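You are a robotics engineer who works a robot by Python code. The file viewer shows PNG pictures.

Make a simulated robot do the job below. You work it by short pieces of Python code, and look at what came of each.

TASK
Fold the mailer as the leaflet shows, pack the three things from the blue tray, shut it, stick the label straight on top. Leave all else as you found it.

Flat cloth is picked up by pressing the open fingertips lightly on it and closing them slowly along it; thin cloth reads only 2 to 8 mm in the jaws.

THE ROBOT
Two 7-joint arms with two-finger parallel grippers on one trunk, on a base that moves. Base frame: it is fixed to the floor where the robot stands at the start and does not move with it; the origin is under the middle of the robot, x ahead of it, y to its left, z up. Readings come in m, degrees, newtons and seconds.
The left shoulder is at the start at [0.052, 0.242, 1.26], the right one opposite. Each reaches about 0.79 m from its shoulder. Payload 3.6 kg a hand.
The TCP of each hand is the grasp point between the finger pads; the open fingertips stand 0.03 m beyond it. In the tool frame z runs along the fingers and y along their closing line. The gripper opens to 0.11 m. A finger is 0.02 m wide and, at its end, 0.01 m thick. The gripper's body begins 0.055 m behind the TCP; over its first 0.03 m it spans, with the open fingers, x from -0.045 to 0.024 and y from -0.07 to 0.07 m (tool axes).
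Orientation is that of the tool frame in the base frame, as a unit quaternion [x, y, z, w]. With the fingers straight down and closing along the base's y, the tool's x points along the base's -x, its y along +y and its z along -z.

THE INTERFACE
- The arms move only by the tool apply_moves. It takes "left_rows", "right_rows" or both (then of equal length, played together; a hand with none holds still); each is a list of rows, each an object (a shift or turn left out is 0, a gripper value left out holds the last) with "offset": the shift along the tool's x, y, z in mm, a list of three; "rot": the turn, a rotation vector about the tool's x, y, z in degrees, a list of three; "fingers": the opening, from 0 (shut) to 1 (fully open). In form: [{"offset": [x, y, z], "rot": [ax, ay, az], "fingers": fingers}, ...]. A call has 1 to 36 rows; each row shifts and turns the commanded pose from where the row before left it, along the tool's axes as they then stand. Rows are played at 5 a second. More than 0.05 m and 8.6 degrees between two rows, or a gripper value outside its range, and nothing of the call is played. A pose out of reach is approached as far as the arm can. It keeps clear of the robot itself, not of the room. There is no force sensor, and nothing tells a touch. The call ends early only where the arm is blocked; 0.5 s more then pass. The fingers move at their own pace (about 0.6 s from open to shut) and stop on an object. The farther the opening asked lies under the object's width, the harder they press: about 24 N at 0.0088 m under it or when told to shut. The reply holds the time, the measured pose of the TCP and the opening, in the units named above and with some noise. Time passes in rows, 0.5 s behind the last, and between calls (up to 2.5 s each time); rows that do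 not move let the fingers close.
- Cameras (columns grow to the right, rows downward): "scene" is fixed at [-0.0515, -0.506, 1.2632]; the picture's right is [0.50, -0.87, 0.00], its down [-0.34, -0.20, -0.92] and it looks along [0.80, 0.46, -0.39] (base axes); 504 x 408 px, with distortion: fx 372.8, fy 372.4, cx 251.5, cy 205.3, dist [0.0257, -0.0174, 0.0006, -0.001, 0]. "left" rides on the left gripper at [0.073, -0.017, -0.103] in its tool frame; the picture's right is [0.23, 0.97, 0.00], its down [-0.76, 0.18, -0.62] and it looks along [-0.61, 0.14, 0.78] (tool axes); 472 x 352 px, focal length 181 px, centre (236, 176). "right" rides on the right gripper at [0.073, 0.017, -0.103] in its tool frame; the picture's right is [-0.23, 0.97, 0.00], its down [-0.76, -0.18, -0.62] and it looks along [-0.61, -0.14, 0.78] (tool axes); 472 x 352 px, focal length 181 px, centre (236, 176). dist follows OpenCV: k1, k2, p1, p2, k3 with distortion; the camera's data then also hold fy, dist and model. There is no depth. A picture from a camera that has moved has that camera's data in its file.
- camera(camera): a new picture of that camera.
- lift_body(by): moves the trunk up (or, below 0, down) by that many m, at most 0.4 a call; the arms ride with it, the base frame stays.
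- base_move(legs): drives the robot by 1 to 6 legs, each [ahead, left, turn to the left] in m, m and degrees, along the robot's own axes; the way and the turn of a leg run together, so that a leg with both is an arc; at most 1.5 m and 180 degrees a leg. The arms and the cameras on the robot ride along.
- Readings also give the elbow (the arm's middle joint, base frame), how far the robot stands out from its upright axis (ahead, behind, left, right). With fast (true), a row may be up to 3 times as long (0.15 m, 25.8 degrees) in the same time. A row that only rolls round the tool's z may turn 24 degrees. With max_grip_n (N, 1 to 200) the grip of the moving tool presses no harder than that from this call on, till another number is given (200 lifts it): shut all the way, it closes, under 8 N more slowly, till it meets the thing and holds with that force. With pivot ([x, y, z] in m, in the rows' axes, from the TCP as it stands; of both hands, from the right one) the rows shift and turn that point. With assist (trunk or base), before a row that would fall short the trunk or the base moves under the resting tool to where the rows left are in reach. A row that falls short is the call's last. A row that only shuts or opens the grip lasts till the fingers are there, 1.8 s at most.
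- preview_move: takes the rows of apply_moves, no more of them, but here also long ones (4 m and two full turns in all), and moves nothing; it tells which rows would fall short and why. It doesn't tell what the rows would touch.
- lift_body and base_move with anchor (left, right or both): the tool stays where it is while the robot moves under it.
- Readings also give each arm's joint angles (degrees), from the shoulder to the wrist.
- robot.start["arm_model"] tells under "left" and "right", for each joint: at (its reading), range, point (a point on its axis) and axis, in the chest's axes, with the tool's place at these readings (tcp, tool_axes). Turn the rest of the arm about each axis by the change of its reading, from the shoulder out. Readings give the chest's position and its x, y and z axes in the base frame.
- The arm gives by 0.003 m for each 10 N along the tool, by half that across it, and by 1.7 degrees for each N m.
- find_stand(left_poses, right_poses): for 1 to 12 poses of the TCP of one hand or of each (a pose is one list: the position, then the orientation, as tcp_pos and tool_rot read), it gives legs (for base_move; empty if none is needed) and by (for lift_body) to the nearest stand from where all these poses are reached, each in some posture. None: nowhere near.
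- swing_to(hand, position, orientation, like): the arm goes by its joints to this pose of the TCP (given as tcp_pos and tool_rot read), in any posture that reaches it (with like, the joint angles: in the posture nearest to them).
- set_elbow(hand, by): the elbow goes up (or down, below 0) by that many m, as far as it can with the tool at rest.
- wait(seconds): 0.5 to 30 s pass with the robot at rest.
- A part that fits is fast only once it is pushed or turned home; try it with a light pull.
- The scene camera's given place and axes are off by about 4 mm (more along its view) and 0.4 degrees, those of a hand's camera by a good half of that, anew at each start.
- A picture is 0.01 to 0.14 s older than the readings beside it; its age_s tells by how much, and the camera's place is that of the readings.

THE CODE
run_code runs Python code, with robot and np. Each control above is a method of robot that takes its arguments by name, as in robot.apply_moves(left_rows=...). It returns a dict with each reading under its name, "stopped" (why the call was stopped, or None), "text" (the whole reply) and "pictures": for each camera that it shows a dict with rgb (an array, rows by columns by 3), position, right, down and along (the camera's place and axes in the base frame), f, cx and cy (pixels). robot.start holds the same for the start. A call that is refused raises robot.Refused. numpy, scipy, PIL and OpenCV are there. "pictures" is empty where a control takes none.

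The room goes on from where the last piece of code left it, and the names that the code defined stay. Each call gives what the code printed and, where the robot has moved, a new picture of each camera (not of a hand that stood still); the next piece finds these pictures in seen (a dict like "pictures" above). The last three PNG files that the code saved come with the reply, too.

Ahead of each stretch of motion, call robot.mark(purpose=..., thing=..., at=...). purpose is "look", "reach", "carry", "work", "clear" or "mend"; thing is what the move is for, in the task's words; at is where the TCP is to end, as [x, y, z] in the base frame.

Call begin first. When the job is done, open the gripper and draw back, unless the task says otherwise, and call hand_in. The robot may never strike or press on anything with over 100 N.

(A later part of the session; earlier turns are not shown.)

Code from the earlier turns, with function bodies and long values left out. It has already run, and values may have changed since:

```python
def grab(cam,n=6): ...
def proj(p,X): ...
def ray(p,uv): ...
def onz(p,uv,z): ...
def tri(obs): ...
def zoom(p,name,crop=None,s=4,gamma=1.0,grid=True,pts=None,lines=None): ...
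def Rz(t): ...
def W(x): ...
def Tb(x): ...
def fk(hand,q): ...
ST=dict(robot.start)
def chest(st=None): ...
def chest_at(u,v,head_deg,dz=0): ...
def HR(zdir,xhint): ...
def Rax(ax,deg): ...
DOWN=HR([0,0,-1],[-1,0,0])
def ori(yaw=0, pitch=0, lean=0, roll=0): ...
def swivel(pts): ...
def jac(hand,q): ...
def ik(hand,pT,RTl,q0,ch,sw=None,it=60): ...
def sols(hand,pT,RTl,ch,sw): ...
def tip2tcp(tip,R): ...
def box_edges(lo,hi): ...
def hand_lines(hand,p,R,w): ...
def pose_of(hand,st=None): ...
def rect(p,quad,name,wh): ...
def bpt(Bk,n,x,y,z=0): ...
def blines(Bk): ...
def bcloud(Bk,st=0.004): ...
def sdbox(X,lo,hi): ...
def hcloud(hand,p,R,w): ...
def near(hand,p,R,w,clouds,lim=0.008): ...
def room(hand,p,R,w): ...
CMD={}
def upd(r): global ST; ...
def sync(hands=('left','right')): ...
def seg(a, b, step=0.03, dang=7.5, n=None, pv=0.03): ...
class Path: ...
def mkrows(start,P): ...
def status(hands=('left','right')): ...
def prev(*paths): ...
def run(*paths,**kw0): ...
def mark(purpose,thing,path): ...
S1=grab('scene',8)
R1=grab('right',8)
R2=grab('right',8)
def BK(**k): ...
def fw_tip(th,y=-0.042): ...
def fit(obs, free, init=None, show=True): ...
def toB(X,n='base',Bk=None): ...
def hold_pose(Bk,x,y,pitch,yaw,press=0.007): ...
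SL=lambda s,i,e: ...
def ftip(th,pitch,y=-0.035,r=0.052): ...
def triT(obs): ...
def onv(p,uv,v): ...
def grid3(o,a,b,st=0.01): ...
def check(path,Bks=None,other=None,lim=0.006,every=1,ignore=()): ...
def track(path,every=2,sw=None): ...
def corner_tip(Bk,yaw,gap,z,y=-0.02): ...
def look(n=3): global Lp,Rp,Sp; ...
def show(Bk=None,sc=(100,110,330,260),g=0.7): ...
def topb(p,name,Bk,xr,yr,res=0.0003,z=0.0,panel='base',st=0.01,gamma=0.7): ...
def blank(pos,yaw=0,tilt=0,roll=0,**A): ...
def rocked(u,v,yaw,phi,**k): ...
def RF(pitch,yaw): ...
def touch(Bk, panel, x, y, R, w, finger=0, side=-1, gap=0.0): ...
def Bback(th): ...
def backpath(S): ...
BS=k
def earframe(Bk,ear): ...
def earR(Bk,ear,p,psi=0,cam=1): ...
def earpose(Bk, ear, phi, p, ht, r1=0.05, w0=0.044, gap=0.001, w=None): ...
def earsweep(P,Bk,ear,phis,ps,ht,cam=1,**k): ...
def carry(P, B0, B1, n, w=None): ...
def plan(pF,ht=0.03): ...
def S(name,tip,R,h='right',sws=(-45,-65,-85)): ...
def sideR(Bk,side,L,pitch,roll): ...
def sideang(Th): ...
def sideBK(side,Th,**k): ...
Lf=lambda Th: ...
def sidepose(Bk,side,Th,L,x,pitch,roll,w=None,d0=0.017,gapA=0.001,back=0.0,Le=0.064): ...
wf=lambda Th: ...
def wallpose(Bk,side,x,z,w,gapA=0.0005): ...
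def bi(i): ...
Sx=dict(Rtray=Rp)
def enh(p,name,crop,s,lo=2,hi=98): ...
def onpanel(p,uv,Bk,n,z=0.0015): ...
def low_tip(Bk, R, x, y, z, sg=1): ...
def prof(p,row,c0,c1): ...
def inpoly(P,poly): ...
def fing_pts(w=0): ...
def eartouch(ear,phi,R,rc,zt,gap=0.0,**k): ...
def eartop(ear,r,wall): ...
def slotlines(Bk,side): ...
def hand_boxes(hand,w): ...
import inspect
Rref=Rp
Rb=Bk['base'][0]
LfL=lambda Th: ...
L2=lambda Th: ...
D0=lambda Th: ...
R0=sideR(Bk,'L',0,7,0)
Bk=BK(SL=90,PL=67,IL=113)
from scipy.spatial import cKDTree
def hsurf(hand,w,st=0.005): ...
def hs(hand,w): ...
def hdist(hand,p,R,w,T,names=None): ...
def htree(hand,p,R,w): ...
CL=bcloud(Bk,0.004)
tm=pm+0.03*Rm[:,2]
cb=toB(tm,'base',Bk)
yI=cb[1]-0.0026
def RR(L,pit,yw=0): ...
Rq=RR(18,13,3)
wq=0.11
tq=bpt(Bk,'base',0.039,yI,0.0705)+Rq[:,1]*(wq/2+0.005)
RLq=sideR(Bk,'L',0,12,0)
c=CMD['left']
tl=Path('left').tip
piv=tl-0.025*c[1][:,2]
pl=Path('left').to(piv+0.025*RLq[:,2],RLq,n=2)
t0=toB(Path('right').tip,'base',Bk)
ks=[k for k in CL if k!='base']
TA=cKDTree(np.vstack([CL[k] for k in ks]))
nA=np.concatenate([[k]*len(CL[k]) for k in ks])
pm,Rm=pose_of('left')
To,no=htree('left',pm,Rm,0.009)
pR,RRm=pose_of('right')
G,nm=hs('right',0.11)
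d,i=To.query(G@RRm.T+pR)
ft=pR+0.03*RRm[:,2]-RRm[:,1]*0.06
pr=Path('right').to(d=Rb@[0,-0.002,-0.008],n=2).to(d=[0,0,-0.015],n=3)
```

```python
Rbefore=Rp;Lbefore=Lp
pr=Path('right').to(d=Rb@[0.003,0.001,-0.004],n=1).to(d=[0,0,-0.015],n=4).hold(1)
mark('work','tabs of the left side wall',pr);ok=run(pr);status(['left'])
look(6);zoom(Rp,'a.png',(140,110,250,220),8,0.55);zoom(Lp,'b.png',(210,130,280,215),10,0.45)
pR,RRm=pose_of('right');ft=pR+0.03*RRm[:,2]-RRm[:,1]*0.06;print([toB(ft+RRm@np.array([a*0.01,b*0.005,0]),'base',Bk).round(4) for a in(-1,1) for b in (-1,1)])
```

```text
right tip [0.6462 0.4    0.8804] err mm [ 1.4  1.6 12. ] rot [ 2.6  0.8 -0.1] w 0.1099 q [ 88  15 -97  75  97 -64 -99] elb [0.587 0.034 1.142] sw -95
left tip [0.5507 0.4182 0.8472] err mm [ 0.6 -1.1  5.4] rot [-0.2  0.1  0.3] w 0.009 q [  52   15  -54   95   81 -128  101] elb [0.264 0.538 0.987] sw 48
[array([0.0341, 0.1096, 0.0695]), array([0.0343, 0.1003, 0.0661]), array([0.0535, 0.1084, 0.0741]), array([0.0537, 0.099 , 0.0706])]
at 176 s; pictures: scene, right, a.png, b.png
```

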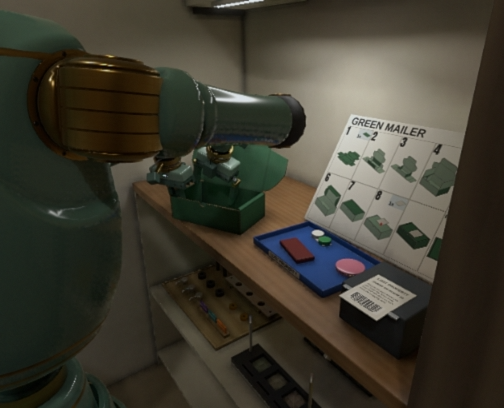

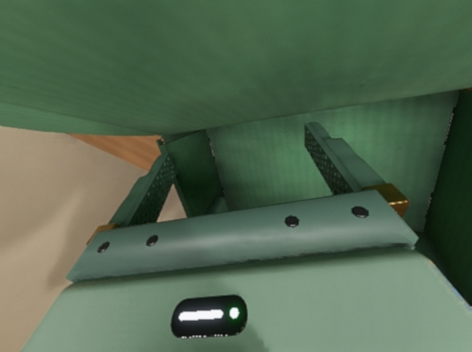

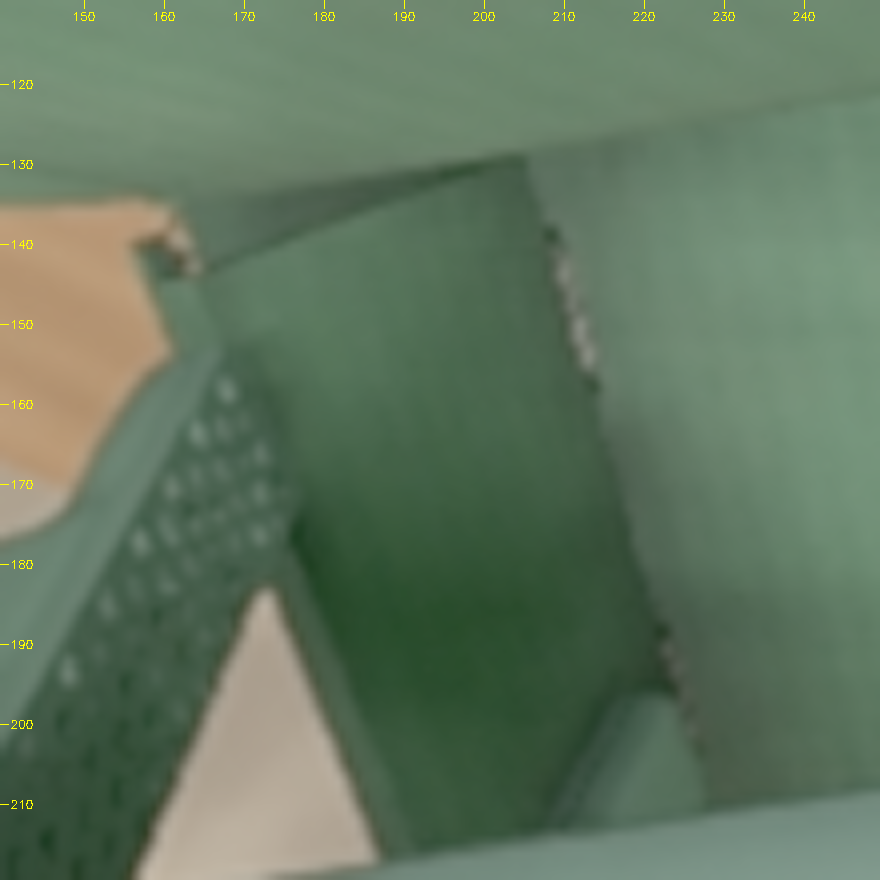

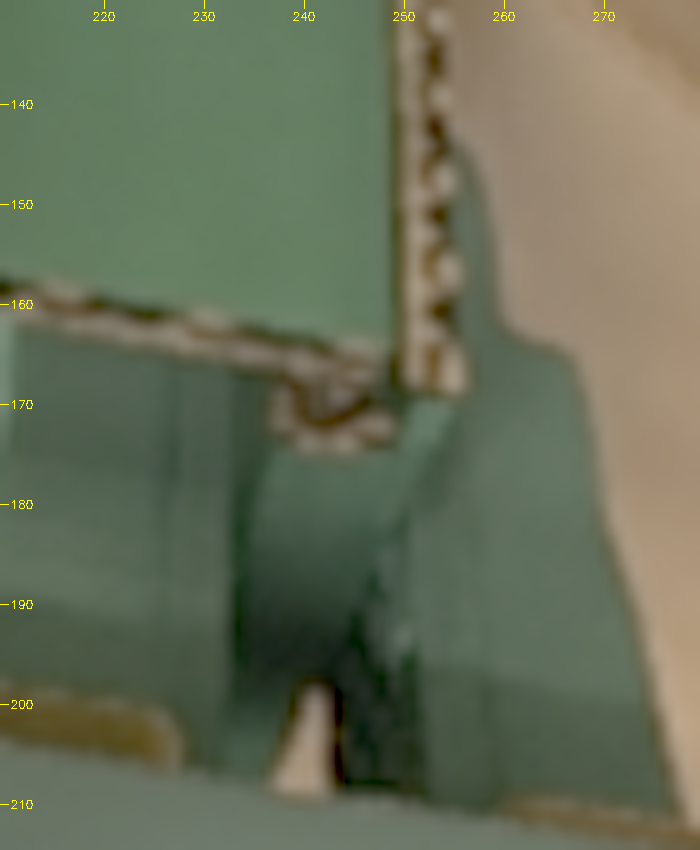

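```python
Rbefore=Rp;Lbefore=Lp
pl=Path('left').hold(4);pr=Path('right').to(d=[0,0,-0.006],n=3).hold(1)
mark('work','tabs of the left side wall',pr);run(pl,pr,max_grip_n=3)
look(6);zoom(Rp,'a.png',(140,110,250,220),8,0.55);zoom(Lp,'b.png',(210,130,280,215),10,0.45)
pR,RRm=pose_of('right');ft=pR+0.03*RRm[:,2]-RRm[:,1]*0.06;print([toB(ft+RRm@np.array([a*0.01,b*0.005,0]),'base',Bk).round(4) for a in(-1,1) for b in (-1,1)])
```

```text
left tip [0.5492 0.4206 0.8439] err mm [-1.   1.4  2. ] rot [ 0.  -0.3  0.1] w 0.0098 q [  51   15  -54   96   80 -127  100] elb [0.259 0.538 0.984] sw 48
right tip [0.6451 0.3999 0.878 ] err mm [ 0.2  1.5 15.6] rot [ 3.2  0.9 -0. ] w 0.1099 q [  87   15  -96   75   97  -63 -100] elb [0.586 0.031 1.138] sw -94
[array([0.0329, 0.1098, 0.0679]), array([0.0331, 0.1005, 0.0643]), array([0.0523, 0.1085, 0.0725]), array([0.0525, 0.0992, 0.0689])]
at 177 s; pictures: scene, a.png, b.png
```

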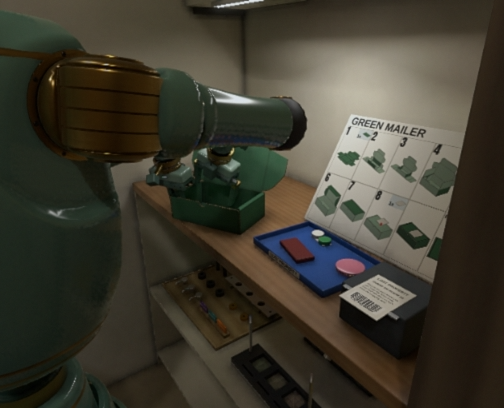

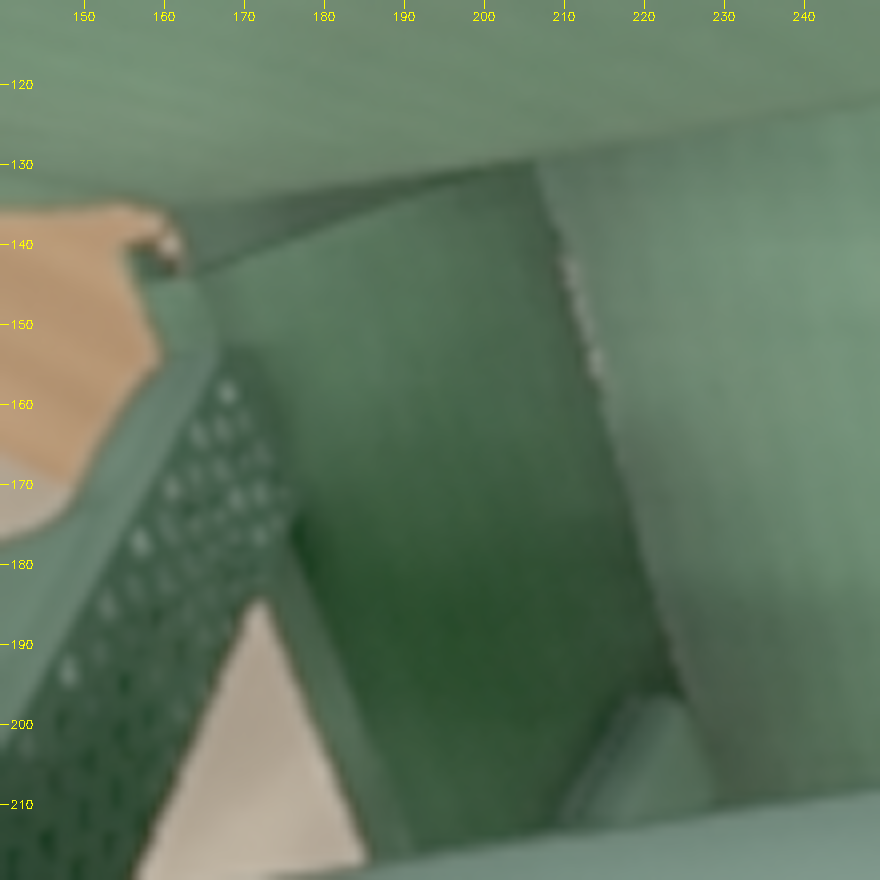

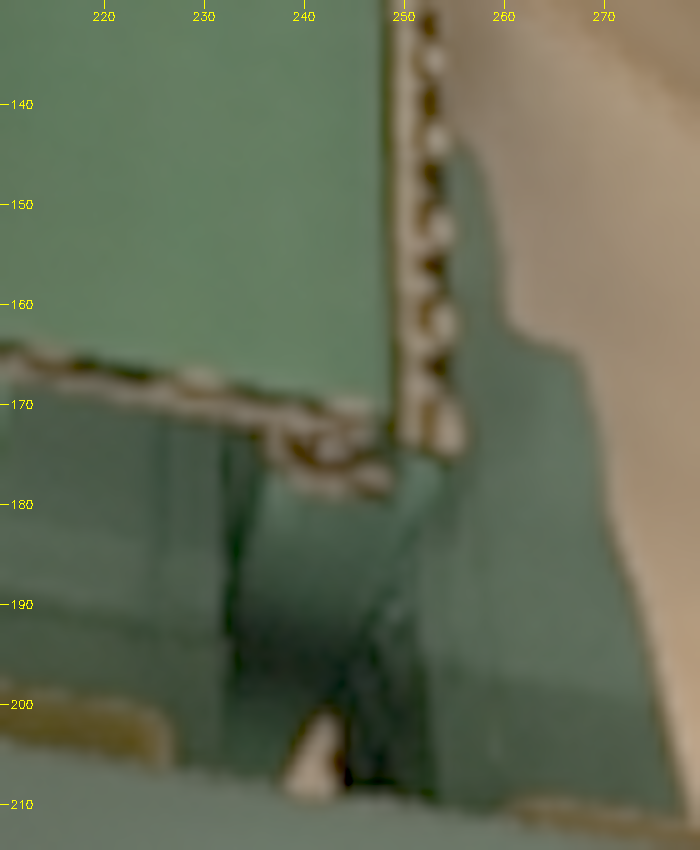

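```python
pl=Path('left').to(d=[0,0,0.002],w=0.019,n=1).hold(5)
pr=Path('right').hold(3).to(d=Rb@[0,-0.002,0.02],n=2).to(d=Rb@[0,-0.008,0.012],n=1)
mark('clear','left side wall of the mailer',pr);run(pl,pr,max_grip_n=200)
look(6);zoom(Rp,'a.png',(140,110,250,220),8,0.55);zoom(Lp,'b.png',(210,130,280,215),10,0.45);zoom(Rp,'c.png',(370,70,472,240),6,0.5)
```

```text
left tip [0.5488 0.4211 0.8437] err mm [-1.3  1.9 -0.2] rot [0.4 0.1 0.3] w 0.0187 q [  52   15  -54   96   80 -128  101] elb [0.262 0.535 0.986] sw 48
right tip [0.6492 0.3889 0.8944] err mm [ 0.1 -0.5  0. ] rot [0.3 0.1 0.1] w 0.1099 q [ 90  16 -97  77  99 -68 -97] elb [0.586 0.025 1.152] sw -95
at 180 s; pictures: scene, right, left, a.png, b.png, c.png
```

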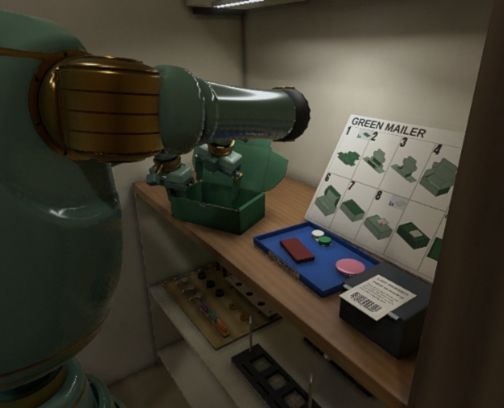

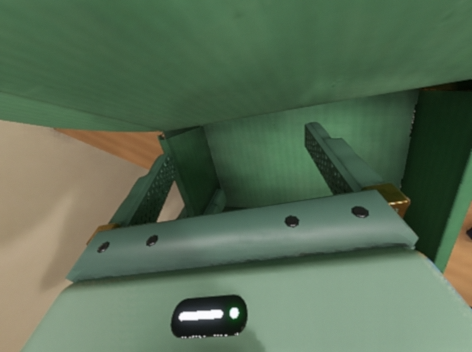

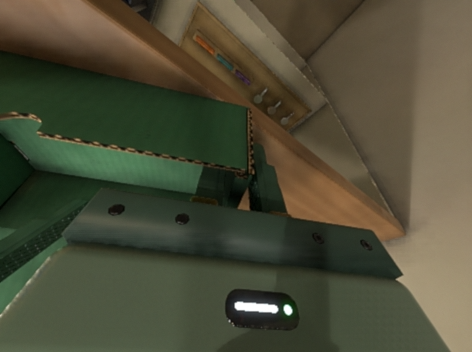

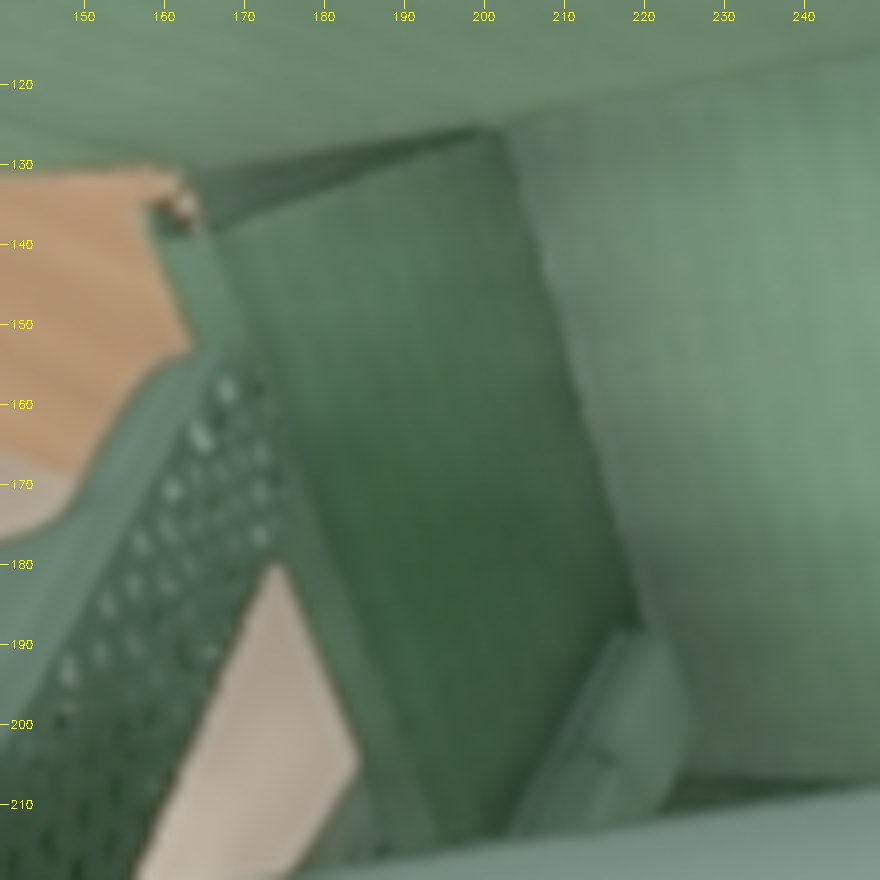

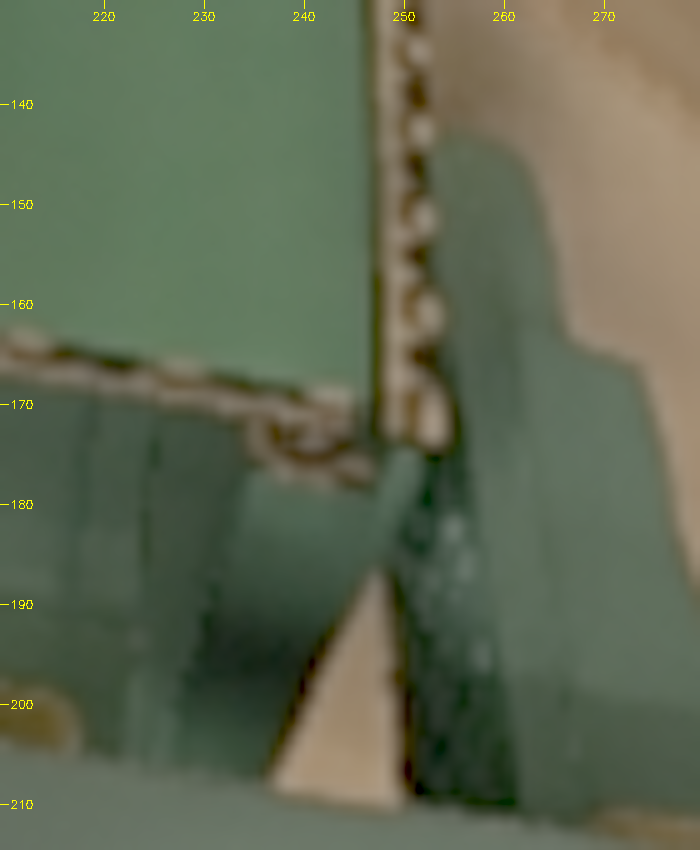

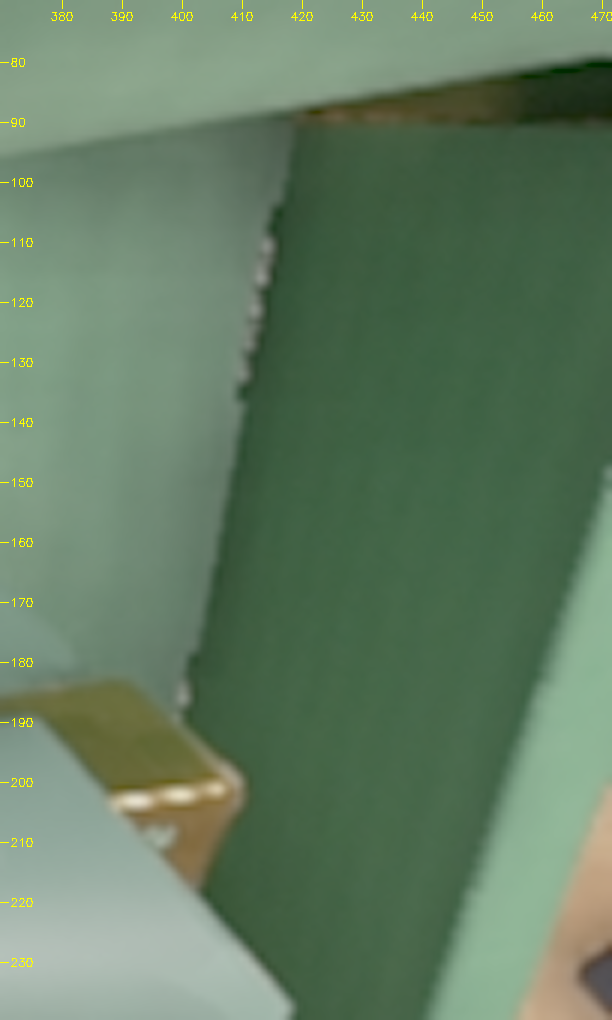

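```python
BS.update(SL=90,PL=90,IL=90,FL=90,BL=90)
Sp=grab('scene',12)
zoom(Sp,'a.png',(245,210,400,305),9,0.6)
print(Sx.keys())
zoom(Sx['Rtray'],'b.png',None,3,0.7)
zoom(R0 if isinstance(R0,dict) else Rref,'c.png',None,3,0.7)
print([ (n,type(globals().get(n))) for n in ('S0','R0','L0','S1','R1','L1','S2','R2','L2')])
```

```text
dict_keys(['Rtray'])
[('S0', <class 'dict'>), ('R0', <class 'numpy.ndarray'>), ('L0', <class 'dict'>), ('S1', <class 'dict'>), ('R1', <class 'dict'>), ('L1', <class 'dict'>), ('S2', <class 'dict'>), ('R2', <class 'dict'>), ('L2', <class 'function'>)]
at 180 s; pictures: a.png, b.png, c.png
```

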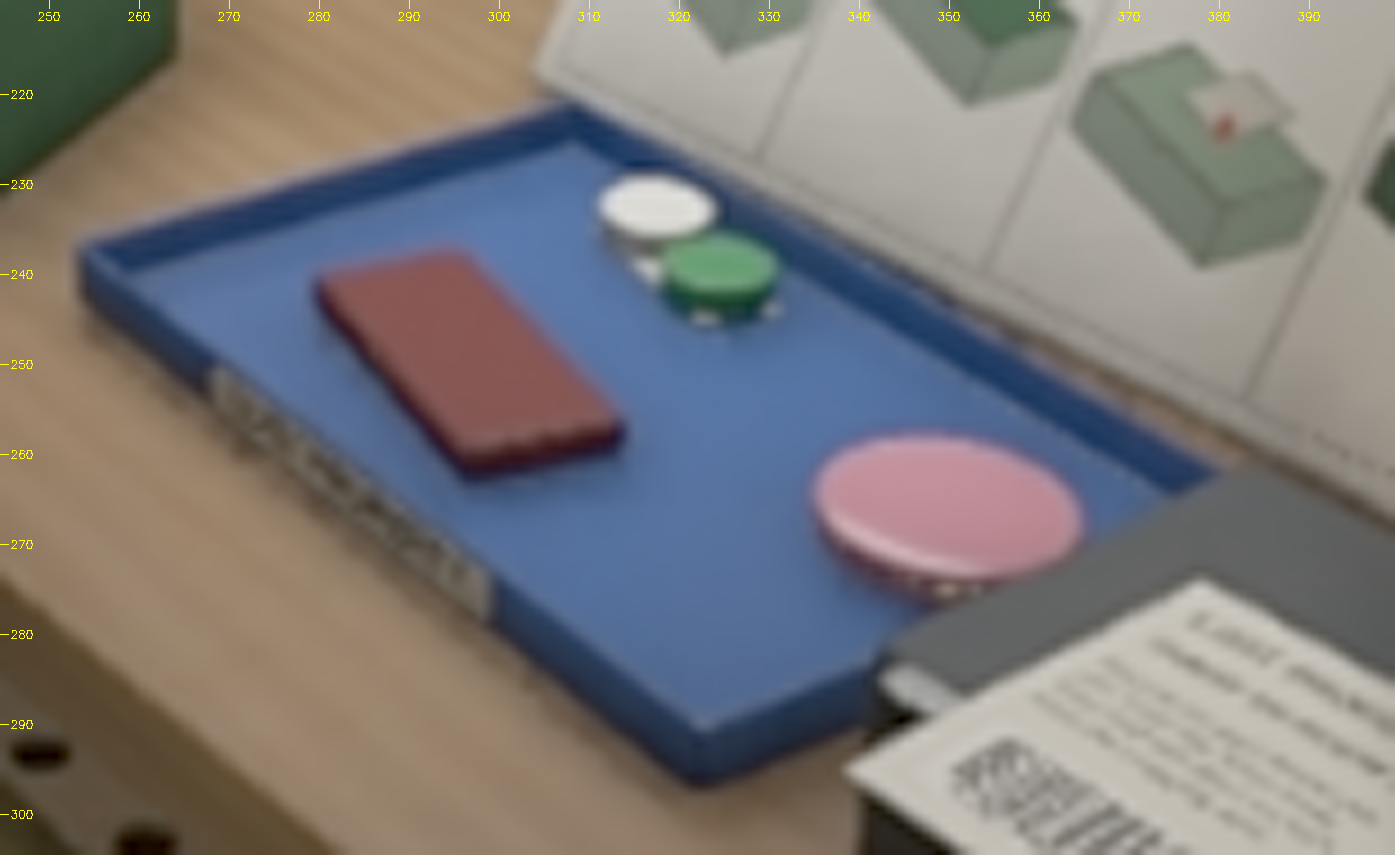

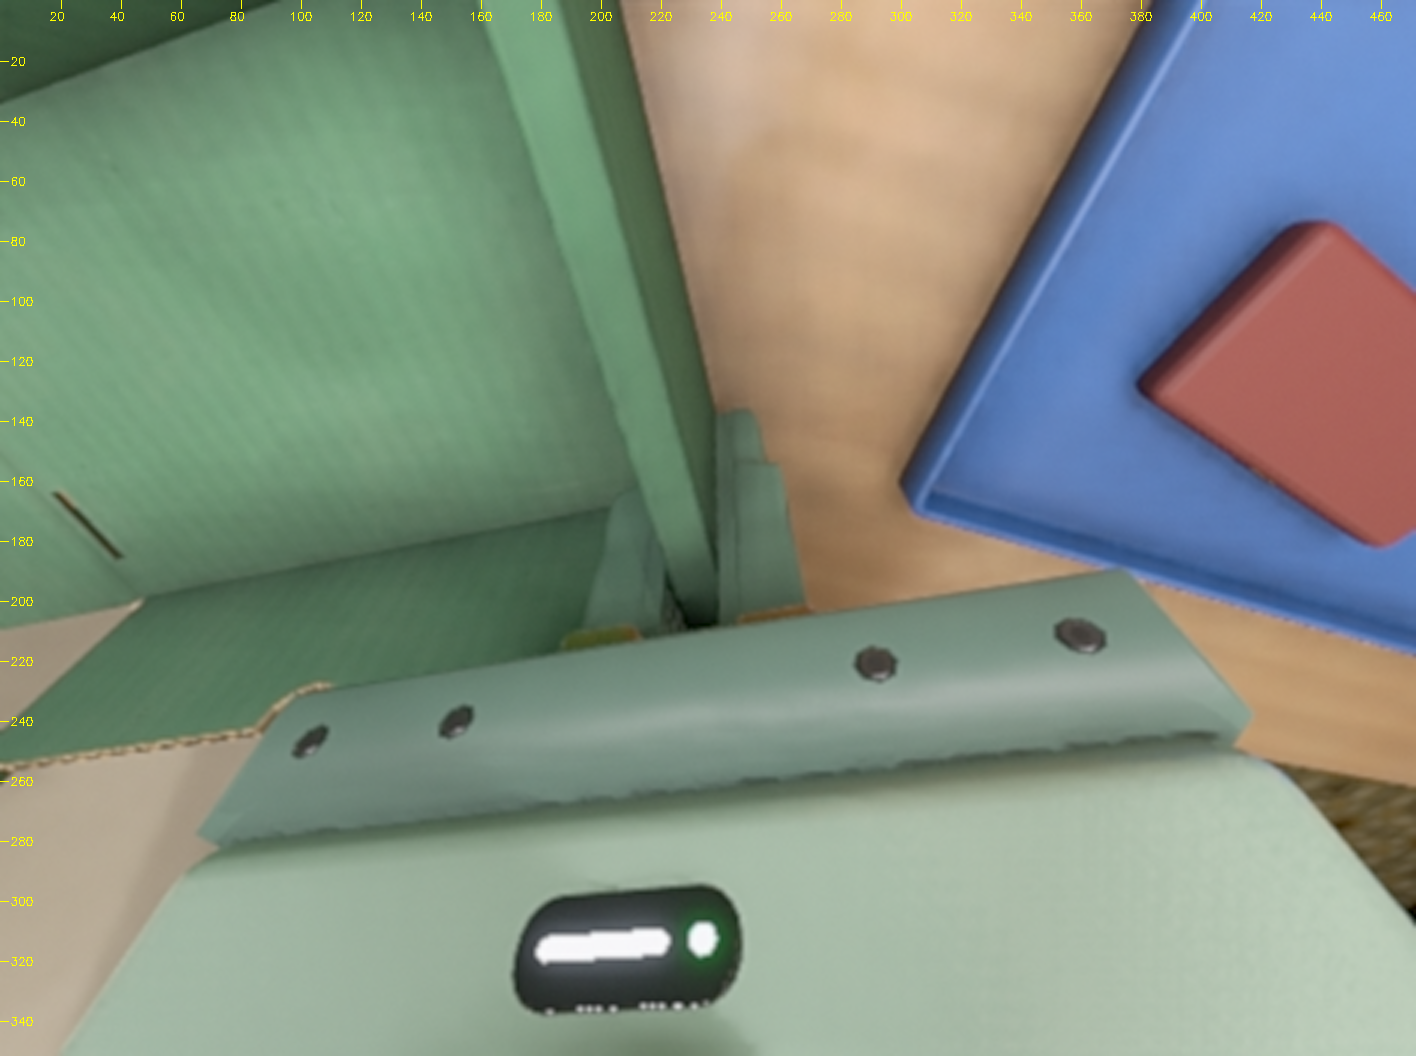

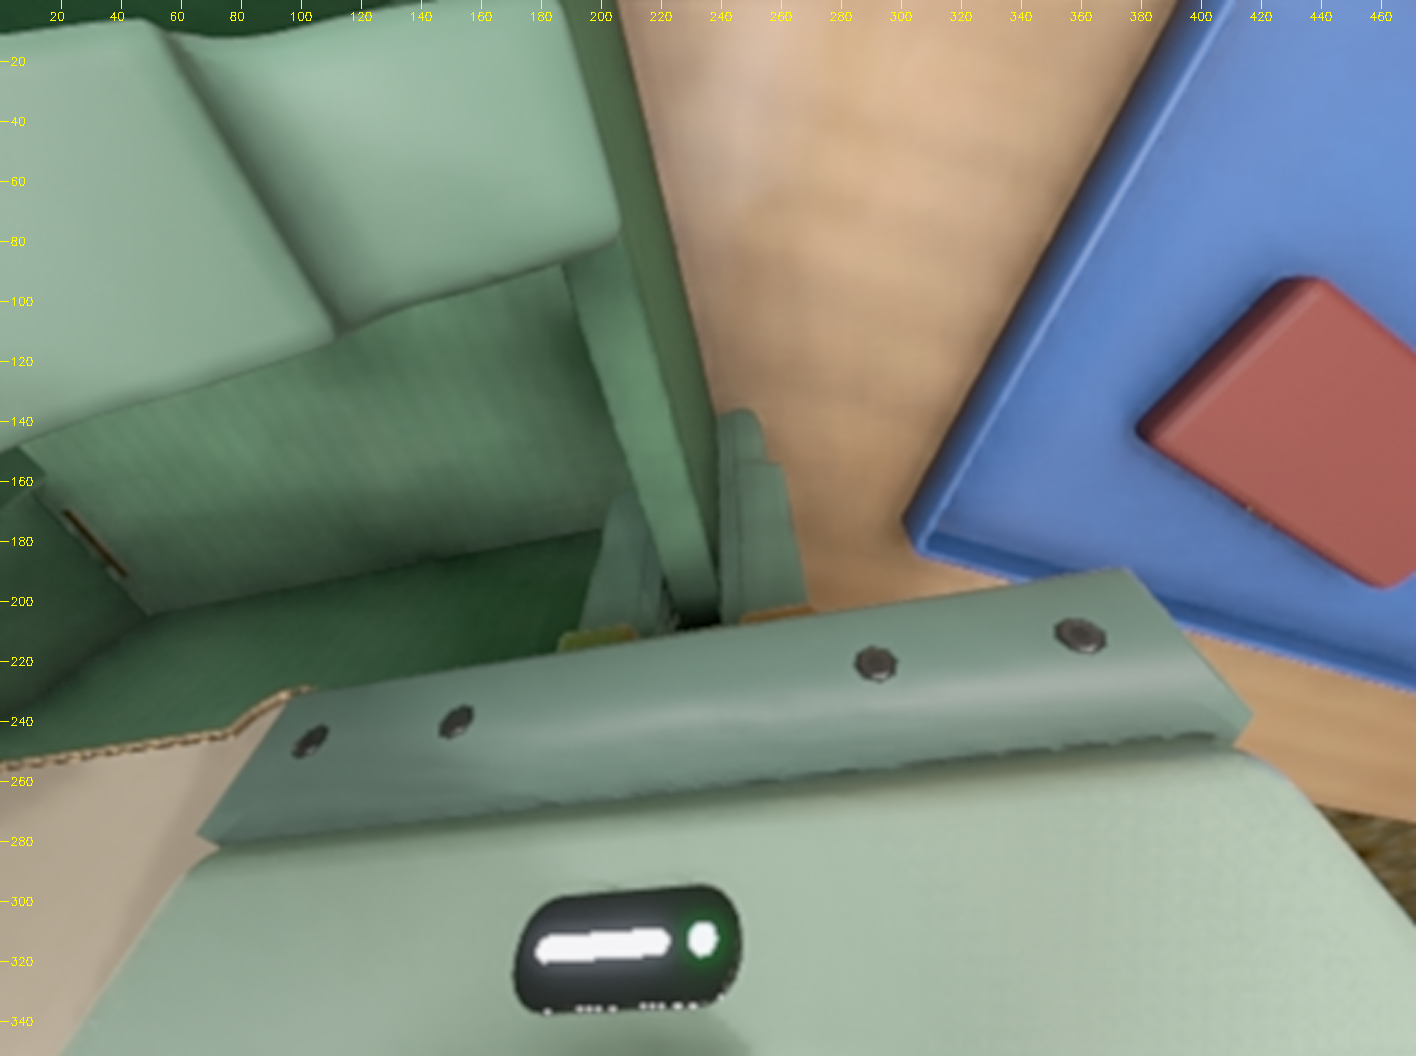

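```python
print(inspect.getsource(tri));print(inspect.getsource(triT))
Rt=Sx['Rtray']
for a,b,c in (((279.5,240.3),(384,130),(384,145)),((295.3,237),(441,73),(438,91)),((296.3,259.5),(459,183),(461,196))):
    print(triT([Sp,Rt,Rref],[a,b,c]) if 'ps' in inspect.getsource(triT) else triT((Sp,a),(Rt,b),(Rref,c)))
```

```text
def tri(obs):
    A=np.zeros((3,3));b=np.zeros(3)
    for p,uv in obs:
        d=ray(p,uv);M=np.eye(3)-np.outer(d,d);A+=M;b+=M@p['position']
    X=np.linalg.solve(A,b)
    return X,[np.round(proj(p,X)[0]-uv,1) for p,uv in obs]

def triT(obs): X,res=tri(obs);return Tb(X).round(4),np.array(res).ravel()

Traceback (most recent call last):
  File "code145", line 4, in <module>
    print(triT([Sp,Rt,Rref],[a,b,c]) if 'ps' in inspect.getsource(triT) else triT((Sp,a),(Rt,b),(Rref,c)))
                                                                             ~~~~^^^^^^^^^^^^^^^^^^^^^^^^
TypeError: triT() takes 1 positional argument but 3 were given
at 180 s; pictures: none, as the robot has not moved
```

```python
for a,b,c in (((279.5,240.3),(384,130),(384,145)),((295.3,237),(441,73),(438,91)),((296.3,259.5),(459,183),(461,196))):
    print(triT([(Sp,a),(Rt,b),(Rref,c)]))
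for z in (0.843,0.847):
    C=np.array([Tb(onz(Sp,uv,z)) for uv in ((279.2,240.3),(295.6,236.8),(314.3,256),(296.3,259.8))]);print('red',z,C.round(4),np.linalg.norm(np.roll(C,-1,0)-C,axis=1).round(4),np.degrees(np.arctan2(*(C[0]-C[3]+C[1]-C[2])[[1,0]])))
for z in (0.846,0.85):
    print('lens',z,[Tb(onz(Sp,uv,z)).round(4) for uv in ((317.6,232.4),(324.7,239),(311,232.4),(324.2,232.6))])
    print('compact',z,[Tb(onz(Sp,uv,z)).round(4) for uv in ((350,265.7),(335,264.5),(365,267),(348,257.8),(352,274))])
print([Tb(onz(Sp,uv,0.846)).round(4) for uv in ((253.5,237),(308,221),(322.5,290.5))])
print(Tb(Sp['position']))
zoom(S1,'a.png',(245,210,400,305),8,0.6);zoom(R2,'b.png',None,2,0.7);zoom(R1,'c.png',None,2,0.7)
```

```text
(array([0.6616, 0.1152, 0.8442]), array([-1.6,  0.5,  4. , -1.5,  2. , -1.5]))
(array([0.7019, 0.1043, 0.8448]), array([-1.2,  0.7,  5. , -2.4,  2.6, -1.6]))
(array([0.6349, 0.0258, 0.8455]), array([-1.7,  0.7,  4.5, -1. ,  2.3, -0.6]))
red 0.843 [[0.6669 0.117  0.843 ]
 [0.7102 0.108  0.843 ]
 [0.6844 0.0173 0.843 ]
 [0.6418 0.028  0.843 ]] [0.0442 0.0943 0.0439 0.0925] 74.15697138767665
red 0.847 [[0.6622 0.1113 0.847 ]
 [0.7051 0.1024 0.847 ]
 [0.6795 0.0126 0.847 ]
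 [0.6373 0.0231 0.847 ]] [0.0438 0.0934 0.0435 0.0916] 74.15697138767672
lens 0.846 [array([0.7655, 0.0903, 0.846 ]), array([0.7551, 0.0562, 0.846 ]), array([0.7523, 0.0995, 0.846 ]), array([0.7779, 0.0803, 0.846 ])]
compact 0.846 [array([ 0.7139, -0.0567,  0.846 ]), array([ 0.6919, -0.0357,  0.846 ]), array([ 0.7353, -0.0776,  0.846 ]), array([ 0.7346, -0.033 ,  0.846 ]), array([ 0.6935, -0.0797,  0.846 ])]
lens 0.85 [array([0.7597, 0.0848, 0.85  ]), array([0.7495, 0.051 , 0.85  ]), array([0.7467, 0.094 , 0.85  ]), array([0.772, 0.075, 0.85 ])]
compact 0.85 [array([ 0.7086, -0.0607,  0.85  ]), array([ 0.6869, -0.04  ,  0.85  ]), array([ 0.7298, -0.0815,  0.85  ]), array([ 0.7292, -0.0373,  0.85  ]), array([ 0.6885, -0.0835,  0.85  ])]
[array([0.6237, 0.1607, 0.846 ]), array([0.7909, 0.1514, 0.846 ]), array([ 0.6062, -0.0851,  0.846 ])]
[ 0.1672 -0.4804  1.2632]
at 180 s; pictures: a.png, b.png, c.png
```

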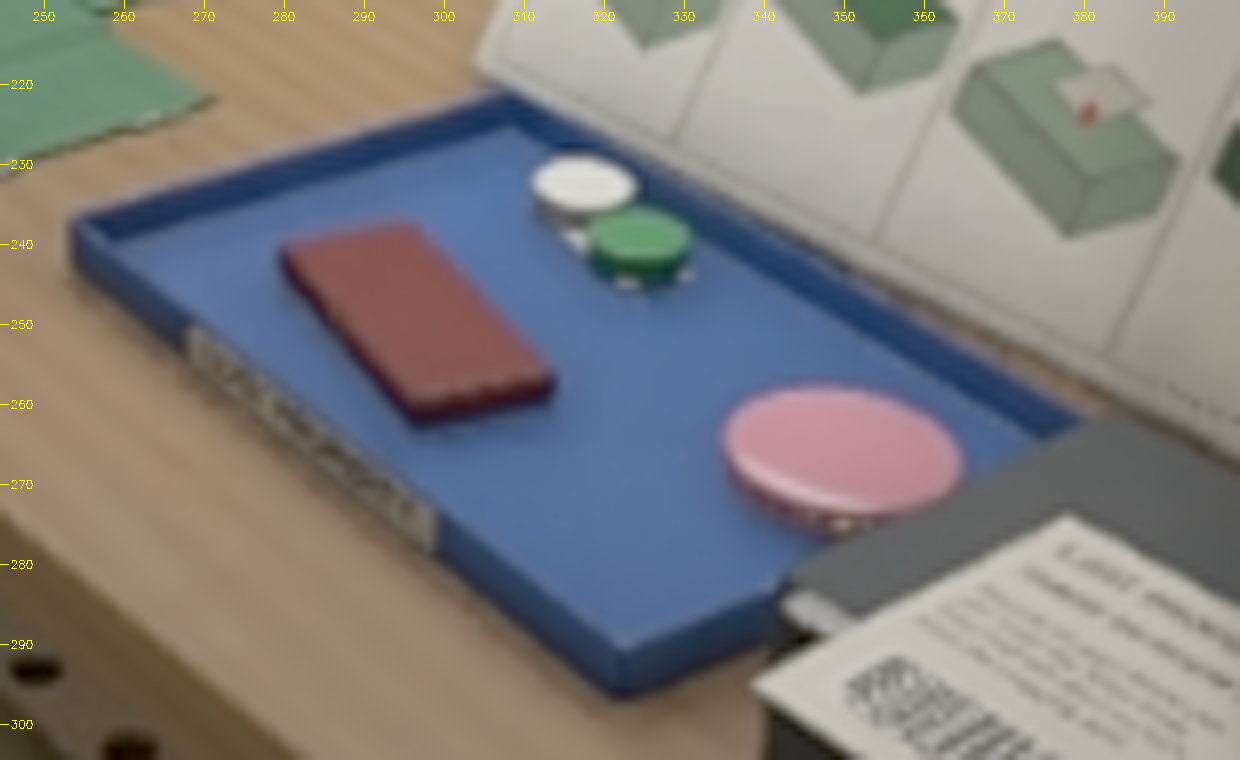

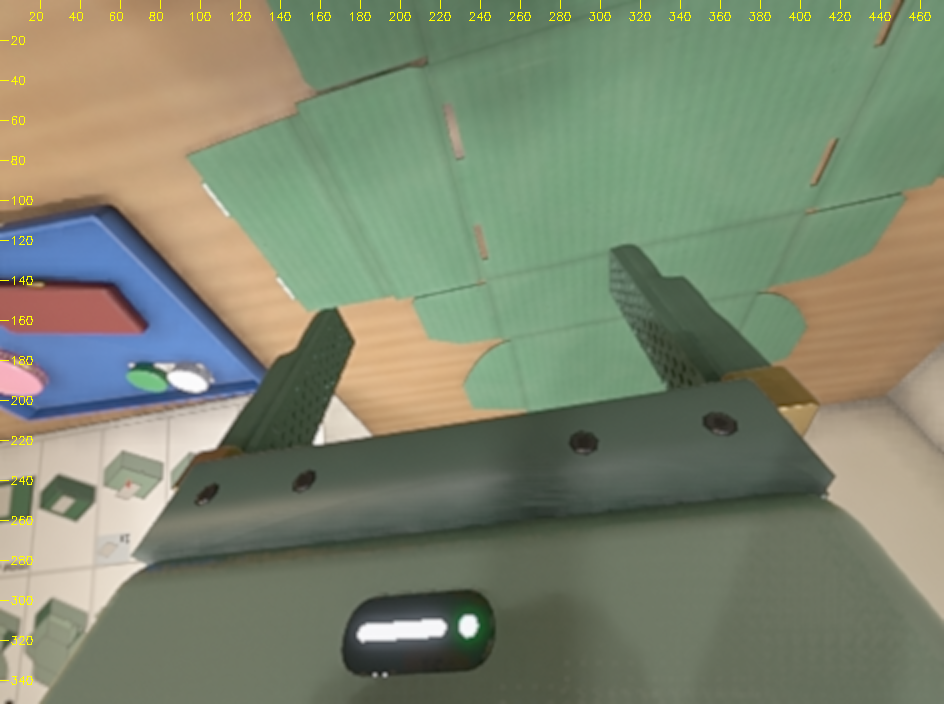

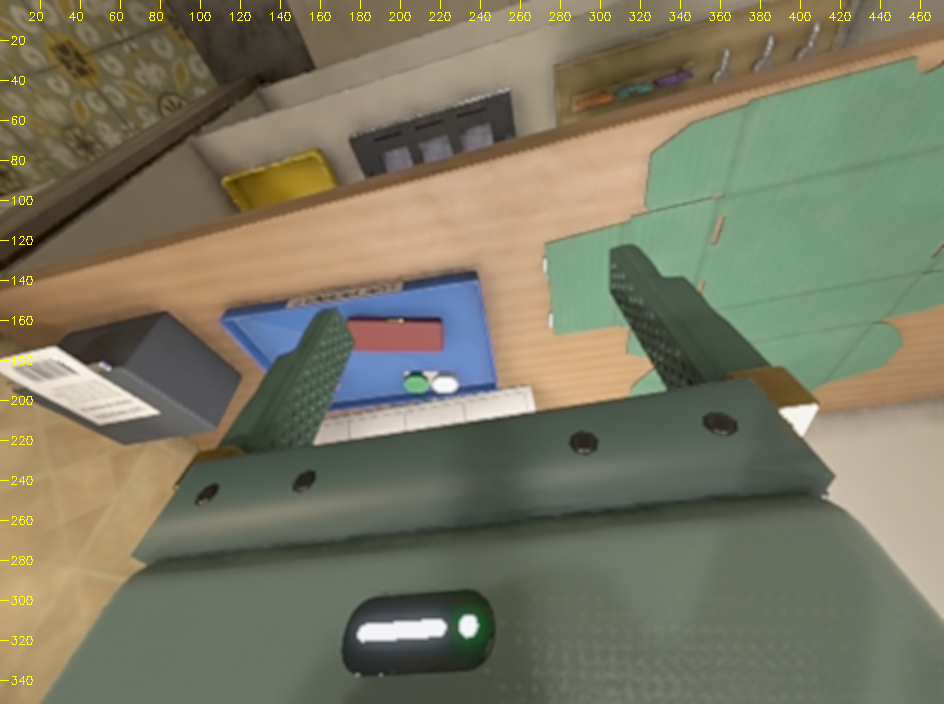

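```python
def wingpose(side,lid,th,al,d=0.02,s=0.07,cam=1,B=None,off=0.0,back=0.0):
    Bq=BK(lid=lid,**{'W'+side:th},**({} if B is None else {'B':B}));R,p,_=Bq['W'+side];sg=1 if side=='L' else -1
    ed,es,n=R[:,0],-sg*R[:,1],R[:,2];a=np.radians(al)
    z=-(np.cos(a)*es+np.sin(a)*ed);x=cam*(np.sin(a)*es-np.cos(a)*ed)
    return p+d*ed+s*es+off*n-back*z,np.stack([x,np.cross(z,x),z],1)
for side,h,cam in (('L','left',-1),('R','right',1)):
  for al,th0 in ((42,40),(48,35)):
    p=Path(h);t,R=wingpose(side,-20,th0,al,cam=cam,back=0.05,off=-0.02);p.to(t,R,0.06);n0=len(p.P)
    for lid,th,B in ((-20,th0,84),(-18,55,85),(-14,70,87),(-8,85,89),(0,93,90),(15,93,90),(30,93,90),(45,93,90),(52,93,90)):
        t,R=wingpose(side,lid,th,al,cam=cam,B=B);p.to(t,R,0.0)
    print(side,al,th0,n0,len(p.P));track(p)
    q=np.array(ST[h+'_joint angles']);sw=swivel(fk(h,q)[2])
    for i,(pp,R,w) in enumerate(p.P):
        q,e,pts=ik(h,pp,R,q,chest(),sw)
        if i>=n0-1 and (i-n0)%4==3: print('   ',i,q.round(),round(e,4),'elb',pts[3].round(2),'wr',(pp-0.19*R[:,2]).round(2))
```

```text
L 42 40 8 29
left ik err 0.000 min [  32.   13.  -70.   58.  -40. -124.   22.] max [ 76.  21. -44. 114. 111. -85. 116.] end [ 32.  20. -70. 102. -40. -85. 116.] elbow vmax 0.587 zmin 0.925
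    7 [  78.   18.  -45.   56.  114. -111.   21.] 0.0001 elb [0.31 0.58 1.12] wr [0.59 0.61 1.19]
    11 [  71.   17.  -45.   70.   99. -106.   37.] 0.0 elb [0.31 0.57 1.08] wr [0.58 0.54 1.16]
    15 [  65.   16.  -47.   88.   81. -112.   67.] 0.0 elb [0.3  0.56 1.05] wr [0.55 0.47 1.17]
    19 [  59.   13.  -51.  101.   61. -121.   94.] 0.0 elb [0.29 0.54 1.02] wr [0.51 0.39 1.14]
    23 [  44.   18.  -61.  114.   15. -105.   98.] 0.0 elb [0.23 0.53 0.96] wr [0.43 0.34 1.05]
    27 [ 34.  20. -69. 107. -27. -88. 109.] 0.0 elb [0.18 0.52 0.93] wr [0.39 0.33 0.94]
L 48 35 8 29
left ik err 0.000 min [  31.   14.  -71.   60.  -49. -123.   13.] max [ 73.  24. -43. 113. 113. -84. 123.] end [ 31.  19. -71.  97. -49. -84. 123.] elbow vmax 0.598 zmin 0.922
    7 [  75.   22.  -44.   58.  116. -104.   12.] 0.0001 elb [0.3 0.6 1.1] wr [0.58 0.63 1.17]
    11 [ 67.  20. -44.  76.  96. -98.  33.] 0.0 elb [0.29 0.58 1.06] wr [0.56 0.55 1.15]
    15 [  62.   19.  -46.   94.   75. -106.   65.] 0.0 elb [0.28 0.57 1.04] wr [0.53 0.47 1.15]
    19 [  56.   15.  -52.  104.   52. -117.   92.] 0.0 elb [0.28 0.54 1.01] wr [0.49 0.39 1.13]
    23 [  42.   18.  -63.  113.    5. -100.   98.] 0.0 elb [0.22 0.53 0.95] wr [0.42 0.34 1.03]
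    27 [ 33.  20. -70. 103. -37. -85. 114.] 0.0 elb [0.17 0.52 0.93] wr [0.39 0.32 0.92]
R 42 40 8 29
right ik err 0.026 min [  67.   20. -113.   57.   -3. -118. -172.] max [ 99.  37. -96. 120. 145. -67. -24.] end [  67.   31. -113.  108.   -3. -118.  -24.] elbow vmax 0.006 zmin 1.043
    7 [ 100.   31.  -97.   54.  148.  -86. -172.] 0.0302 elb [ 0.6  -0.06  1.2 ] wr [0.82 0.14 1.19]
    11 [  98.   34.  -97.   72.  127.  -71. -162.] 0.0 elb [ 0.6  -0.07  1.19] wr [0.76 0.17 1.16]
    15 [  98.   37.  -96.   92.   97.  -71. -120.] 0.0 elb [ 0.6  -0.09  1.2 ] wr [0.68 0.19 1.17]
    19 [ 95.  35. -96. 107.  73. -86. -75.] 0.0 elb [ 0.6  -0.08  1.18] wr [0.59 0.21 1.14]
    23 [  83.   35. -104.  121.   35. -104.  -44.] 0.0 elb [ 0.59 -0.08  1.12] wr [0.5  0.18 1.05]
    27 [  71.   32. -112.  114.    5. -115.  -29.] 0.0 elb [ 0.57 -0.08  1.06] wr [0.46 0.16 0.94]
R 48 35 8 29
right ik err 0.063 min [  64.   20. -113.   58.   -9. -120. -172.] max [ 97.  40. -96. 120. 149. -61. -21.] end [  64.   29. -113.  103.   -9. -120.  -21.] elbow vmax 0.002 zmin 1.031
    7 [  98.   35.  -97.   55.  153.  -81. -172.] 0.0668 elb [ 0.6  -0.07  1.2 ] wr [0.82 0.11 1.17]
    11 [  97.   38.  -97.   77.  125.  -62. -166.] 0.0 elb [ 0.6  -0.09  1.19] wr [0.75 0.15 1.15]
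    15 [  97.   40.  -97.   97.   88.  -65. -116.] 0.0 elb [ 0.6  -0.1   1.19] wr [0.66 0.18 1.15]
    19 [ 93.  36. -97. 110.  64. -87. -70.] 0.0 elb [ 0.6  -0.08  1.17] wr [0.58 0.2  1.13]
    23 [  81.   35. -106.  120.   28. -106.  -41.] 0.0 elb [ 0.59 -0.08  1.11] wr [0.49 0.18 1.03]
    27 [  68.   31. -112.  110.   -1. -117.  -26.] 0.0 elb [ 0.56 -0.07  1.05] wr [0.46 0.17 0.92]
at 180 s; pictures: none, as the robot has not moved
```

```python
for cam in (1,-1):
  for al,th0 in ((42,42),(35,45),(30,45)):
    for sw in (-60,-80,-100,-120):
        q=np.array(ST['right_joint angles'],float);q[6]=-140 if cam==1 else 0;out=[]
        for lid,th,B in ((-20,th0,84),(-14,70,87),(0,93,90),(25,93,90),(48,93,90)):
            t,R=wingpose('R',lid,th,al,cam=cam,B=B)
            if lid>-20:
                for f in (0.5,): pass
            q,e,pts=ik('right',t-0.03*R[:,2],R,q,chest(),sw,it=120);out.append((q.round().astype(int).tolist(),round(e,3),pts[3].round(2).tolist()))
        print(cam,al,th0,sw,out[0],'...',out[-1])
```

```text
1 42 42 -60 ([77, 27, -56, 62, 117, -100, -162], np.float64(0.0), [0.59, -0.04, 1.11]) ... ([36, 33, -72, 112, -29, -86, -62], np.float64(0.0), [0.47, -0.12, 0.96])
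1 42 42 -80 ([88, 30, -78, 62, 129, -87, -169], np.float64(0.0), [0.6, -0.05, 1.15]) ... ([55, 35, -95, 112, -13, -104, -43], np.float64(0.0), [0.53, -0.11, 1.01])
1 42 42 -100 ([99, 30, -102, 62, 143, -74, -172], np.float64(0.02), [0.6, -0.05, 1.2]) ... ([73, 30, -117, 112, 6, -120, -22], np.float64(0.0), [0.57, -0.07, 1.07])
1 42 42 -120 ([109, 27, -124, 62, 161, -65, -172], np.float64(0.059), [0.6, -0.04, 1.24]) ... ([87, 21, -135, 112, 27, -133, 2], np.float64(0.0), [0.59, -0.01, 1.12])
1 35 45 -60 ([81, 22, -57, 55, 118, -109, -156], np.float64(0.0), [0.59, -0.01, 1.13]) ... ([37, 34, -71, 116, -17, -88, -67], np.float64(0.0), [0.48, -0.13, 0.96])
1 35 45 -80 ([90, 25, -79, 55, 130, -96, -163], np.float64(0.0), [0.6, -0.02, 1.16]) ... ([57, 36, -94, 116, -4, -103, -47], np.float64(0.0), [0.54, -0.11, 1.02])
1 35 45 -100 ([99, 25, -101, 55, 143, -85, -171], np.float64(0.0), [0.6, -0.02, 1.2]) ... ([76, 32, -116, 116, 13, -116, -26], np.float64(0.0), [0.58, -0.07, 1.08])
1 35 45 -120 ([108, 22, -122, 55, 160, -75, -172], np.float64(0.03), [0.6, -0.01, 1.24]) ... ([91, 22, -134, 116, 30, -125, -4], np.float64(0.0), [0.59, -0.02, 1.14])
1 30 45 -60 ([84, 17, -58, 47, 120, -116, -156], np.float64(0.0), [0.59, 0.01, 1.14]) ... ([39, 34, -70, 118, -9, -90, -70], np.float64(0.0), [0.49, -0.12, 0.97])
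1 30 45 -80 ([91, 20, -79, 47, 132, -104, -162], np.float64(0.0), [0.59, 0.0, 1.17]) ... ([59, 37, -93, 118, 4, -103, -49], np.float64(0.0), [0.54, -0.11, 1.03])
1 30 45 -100 ([99, 20, -100, 47, 146, -94, -169], np.float64(0.0), [0.6, 0.0, 1.2]) ... ([78, 33, -115, 118, 18, -113, -28], np.float64(0.0), [0.58, -0.07, 1.09])
1 30 45 -120 ([107, 17, -121, 47, 163, -85, -172], np.float64(0.021), [0.59, 0.01, 1.23]) ... ([94, 23, -134, 118, 32, -120, -8], np.float64(0.0), [0.6, -0.02, 1.16])
-1 42 42 -60 ([77, 27, -56, 62, 117, -100, 18], np.float64(0.0), [0.59, -0.04, 1.11]) ... ([36, 33, -72, 112, -29, -86, 118], np.float64(0.0), [0.47, -0.12, 0.96])
-1 42 42 -80 ([88, 30, -79, 62, 129, -86, 11], np.float64(0.0), [0.6, -0.05, 1.15]) ... ([55, 35, -95, 112, -13, -104, 137], np.float64(0.0), [0.53, -0.11, 1.01])
-1 42 42 -100 ([99, 30, -102, 62, 143, -74, 2], np.float64(0.0), [0.6, -0.05, 1.2]) ... ([73, 30, -117, 112, 6, -119, 158], np.float64(0.0), [0.57, -0.07, 1.07])
-1 42 42 -120 ([109, 27, -124, 62, 161, -65, -9], np.float64(0.0), [0.6, -0.04, 1.24]) ... ([87, 21, -135, 112, 27, -132, 172], np.float64(0.031), [0.59, -0.01, 1.12])
-1 35 45 -60 ([81, 22, -57, 55, 118, -109, 24], np.float64(0.0), [0.59, -0.01, 1.12]) ... ([37, 34, -71, 116, -17, -88, 113], np.float64(0.0), [0.48, -0.13, 0.96])
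-1 35 45 -80 ([90, 25, -79, 55, 130, -96, 17], np.float64(0.0), [0.6, -0.02, 1.16]) ... ([57, 36, -94, 116, -4, -103, 133], np.float64(0.0), [0.54, -0.11, 1.02])
-1 35 45 -100 ([99, 25, -101, 55, 143, -85, 9], np.float64(0.0), [0.6, -0.02, 1.2]) ... ([76, 32, -116, 116, 12, -116, 154], np.float64(0.0), [0.58, -0.07, 1.08])
-1 35 45 -120 ([108, 22, -123, 55, 160, -75, -1], np.float64(0.0), [0.6, -0.01, 1.24]) ... ([91, 22, -134, 116, 30, -125, 172], np.float64(0.014), [0.59, -0.02, 1.14])
-1 30 45 -60 ([84, 17, -58, 47, 120, -116, 24], np.float64(0.0), [0.59, 0.01, 1.14]) ... ([39, 34, -70, 118, -9, -90, 110], np.float64(0.0), [0.49, -0.13, 0.97])
-1 30 45 -80 ([91, 20, -79, 47, 132, -104, 18], np.float64(0.0), [0.59, 0.0, 1.17]) ... ([59, 37, -93, 118, 4, -103, 131], np.float64(0.0), [0.54, -0.11, 1.03])
-1 30 45 -100 ([99, 20, -100, 47, 146, -94, 11], np.float64(0.0), [0.6, 0.0, 1.2]) ... ([78, 33, -115, 118, 18, -113, 152], np.float64(0.0), [0.58, -0.07, 1.09])
-1 30 45 -120 ([107, 17, -121, 47, 163, -85, 2], np.float64(0.0), [0.59, 0.01, 1.23]) ... ([94, 23, -134, 118, 32, -120, 172], np.float64(0.002), [0.6, -0.02, 1.16])
at 180 s; pictures: none, as the robot has not moved
```

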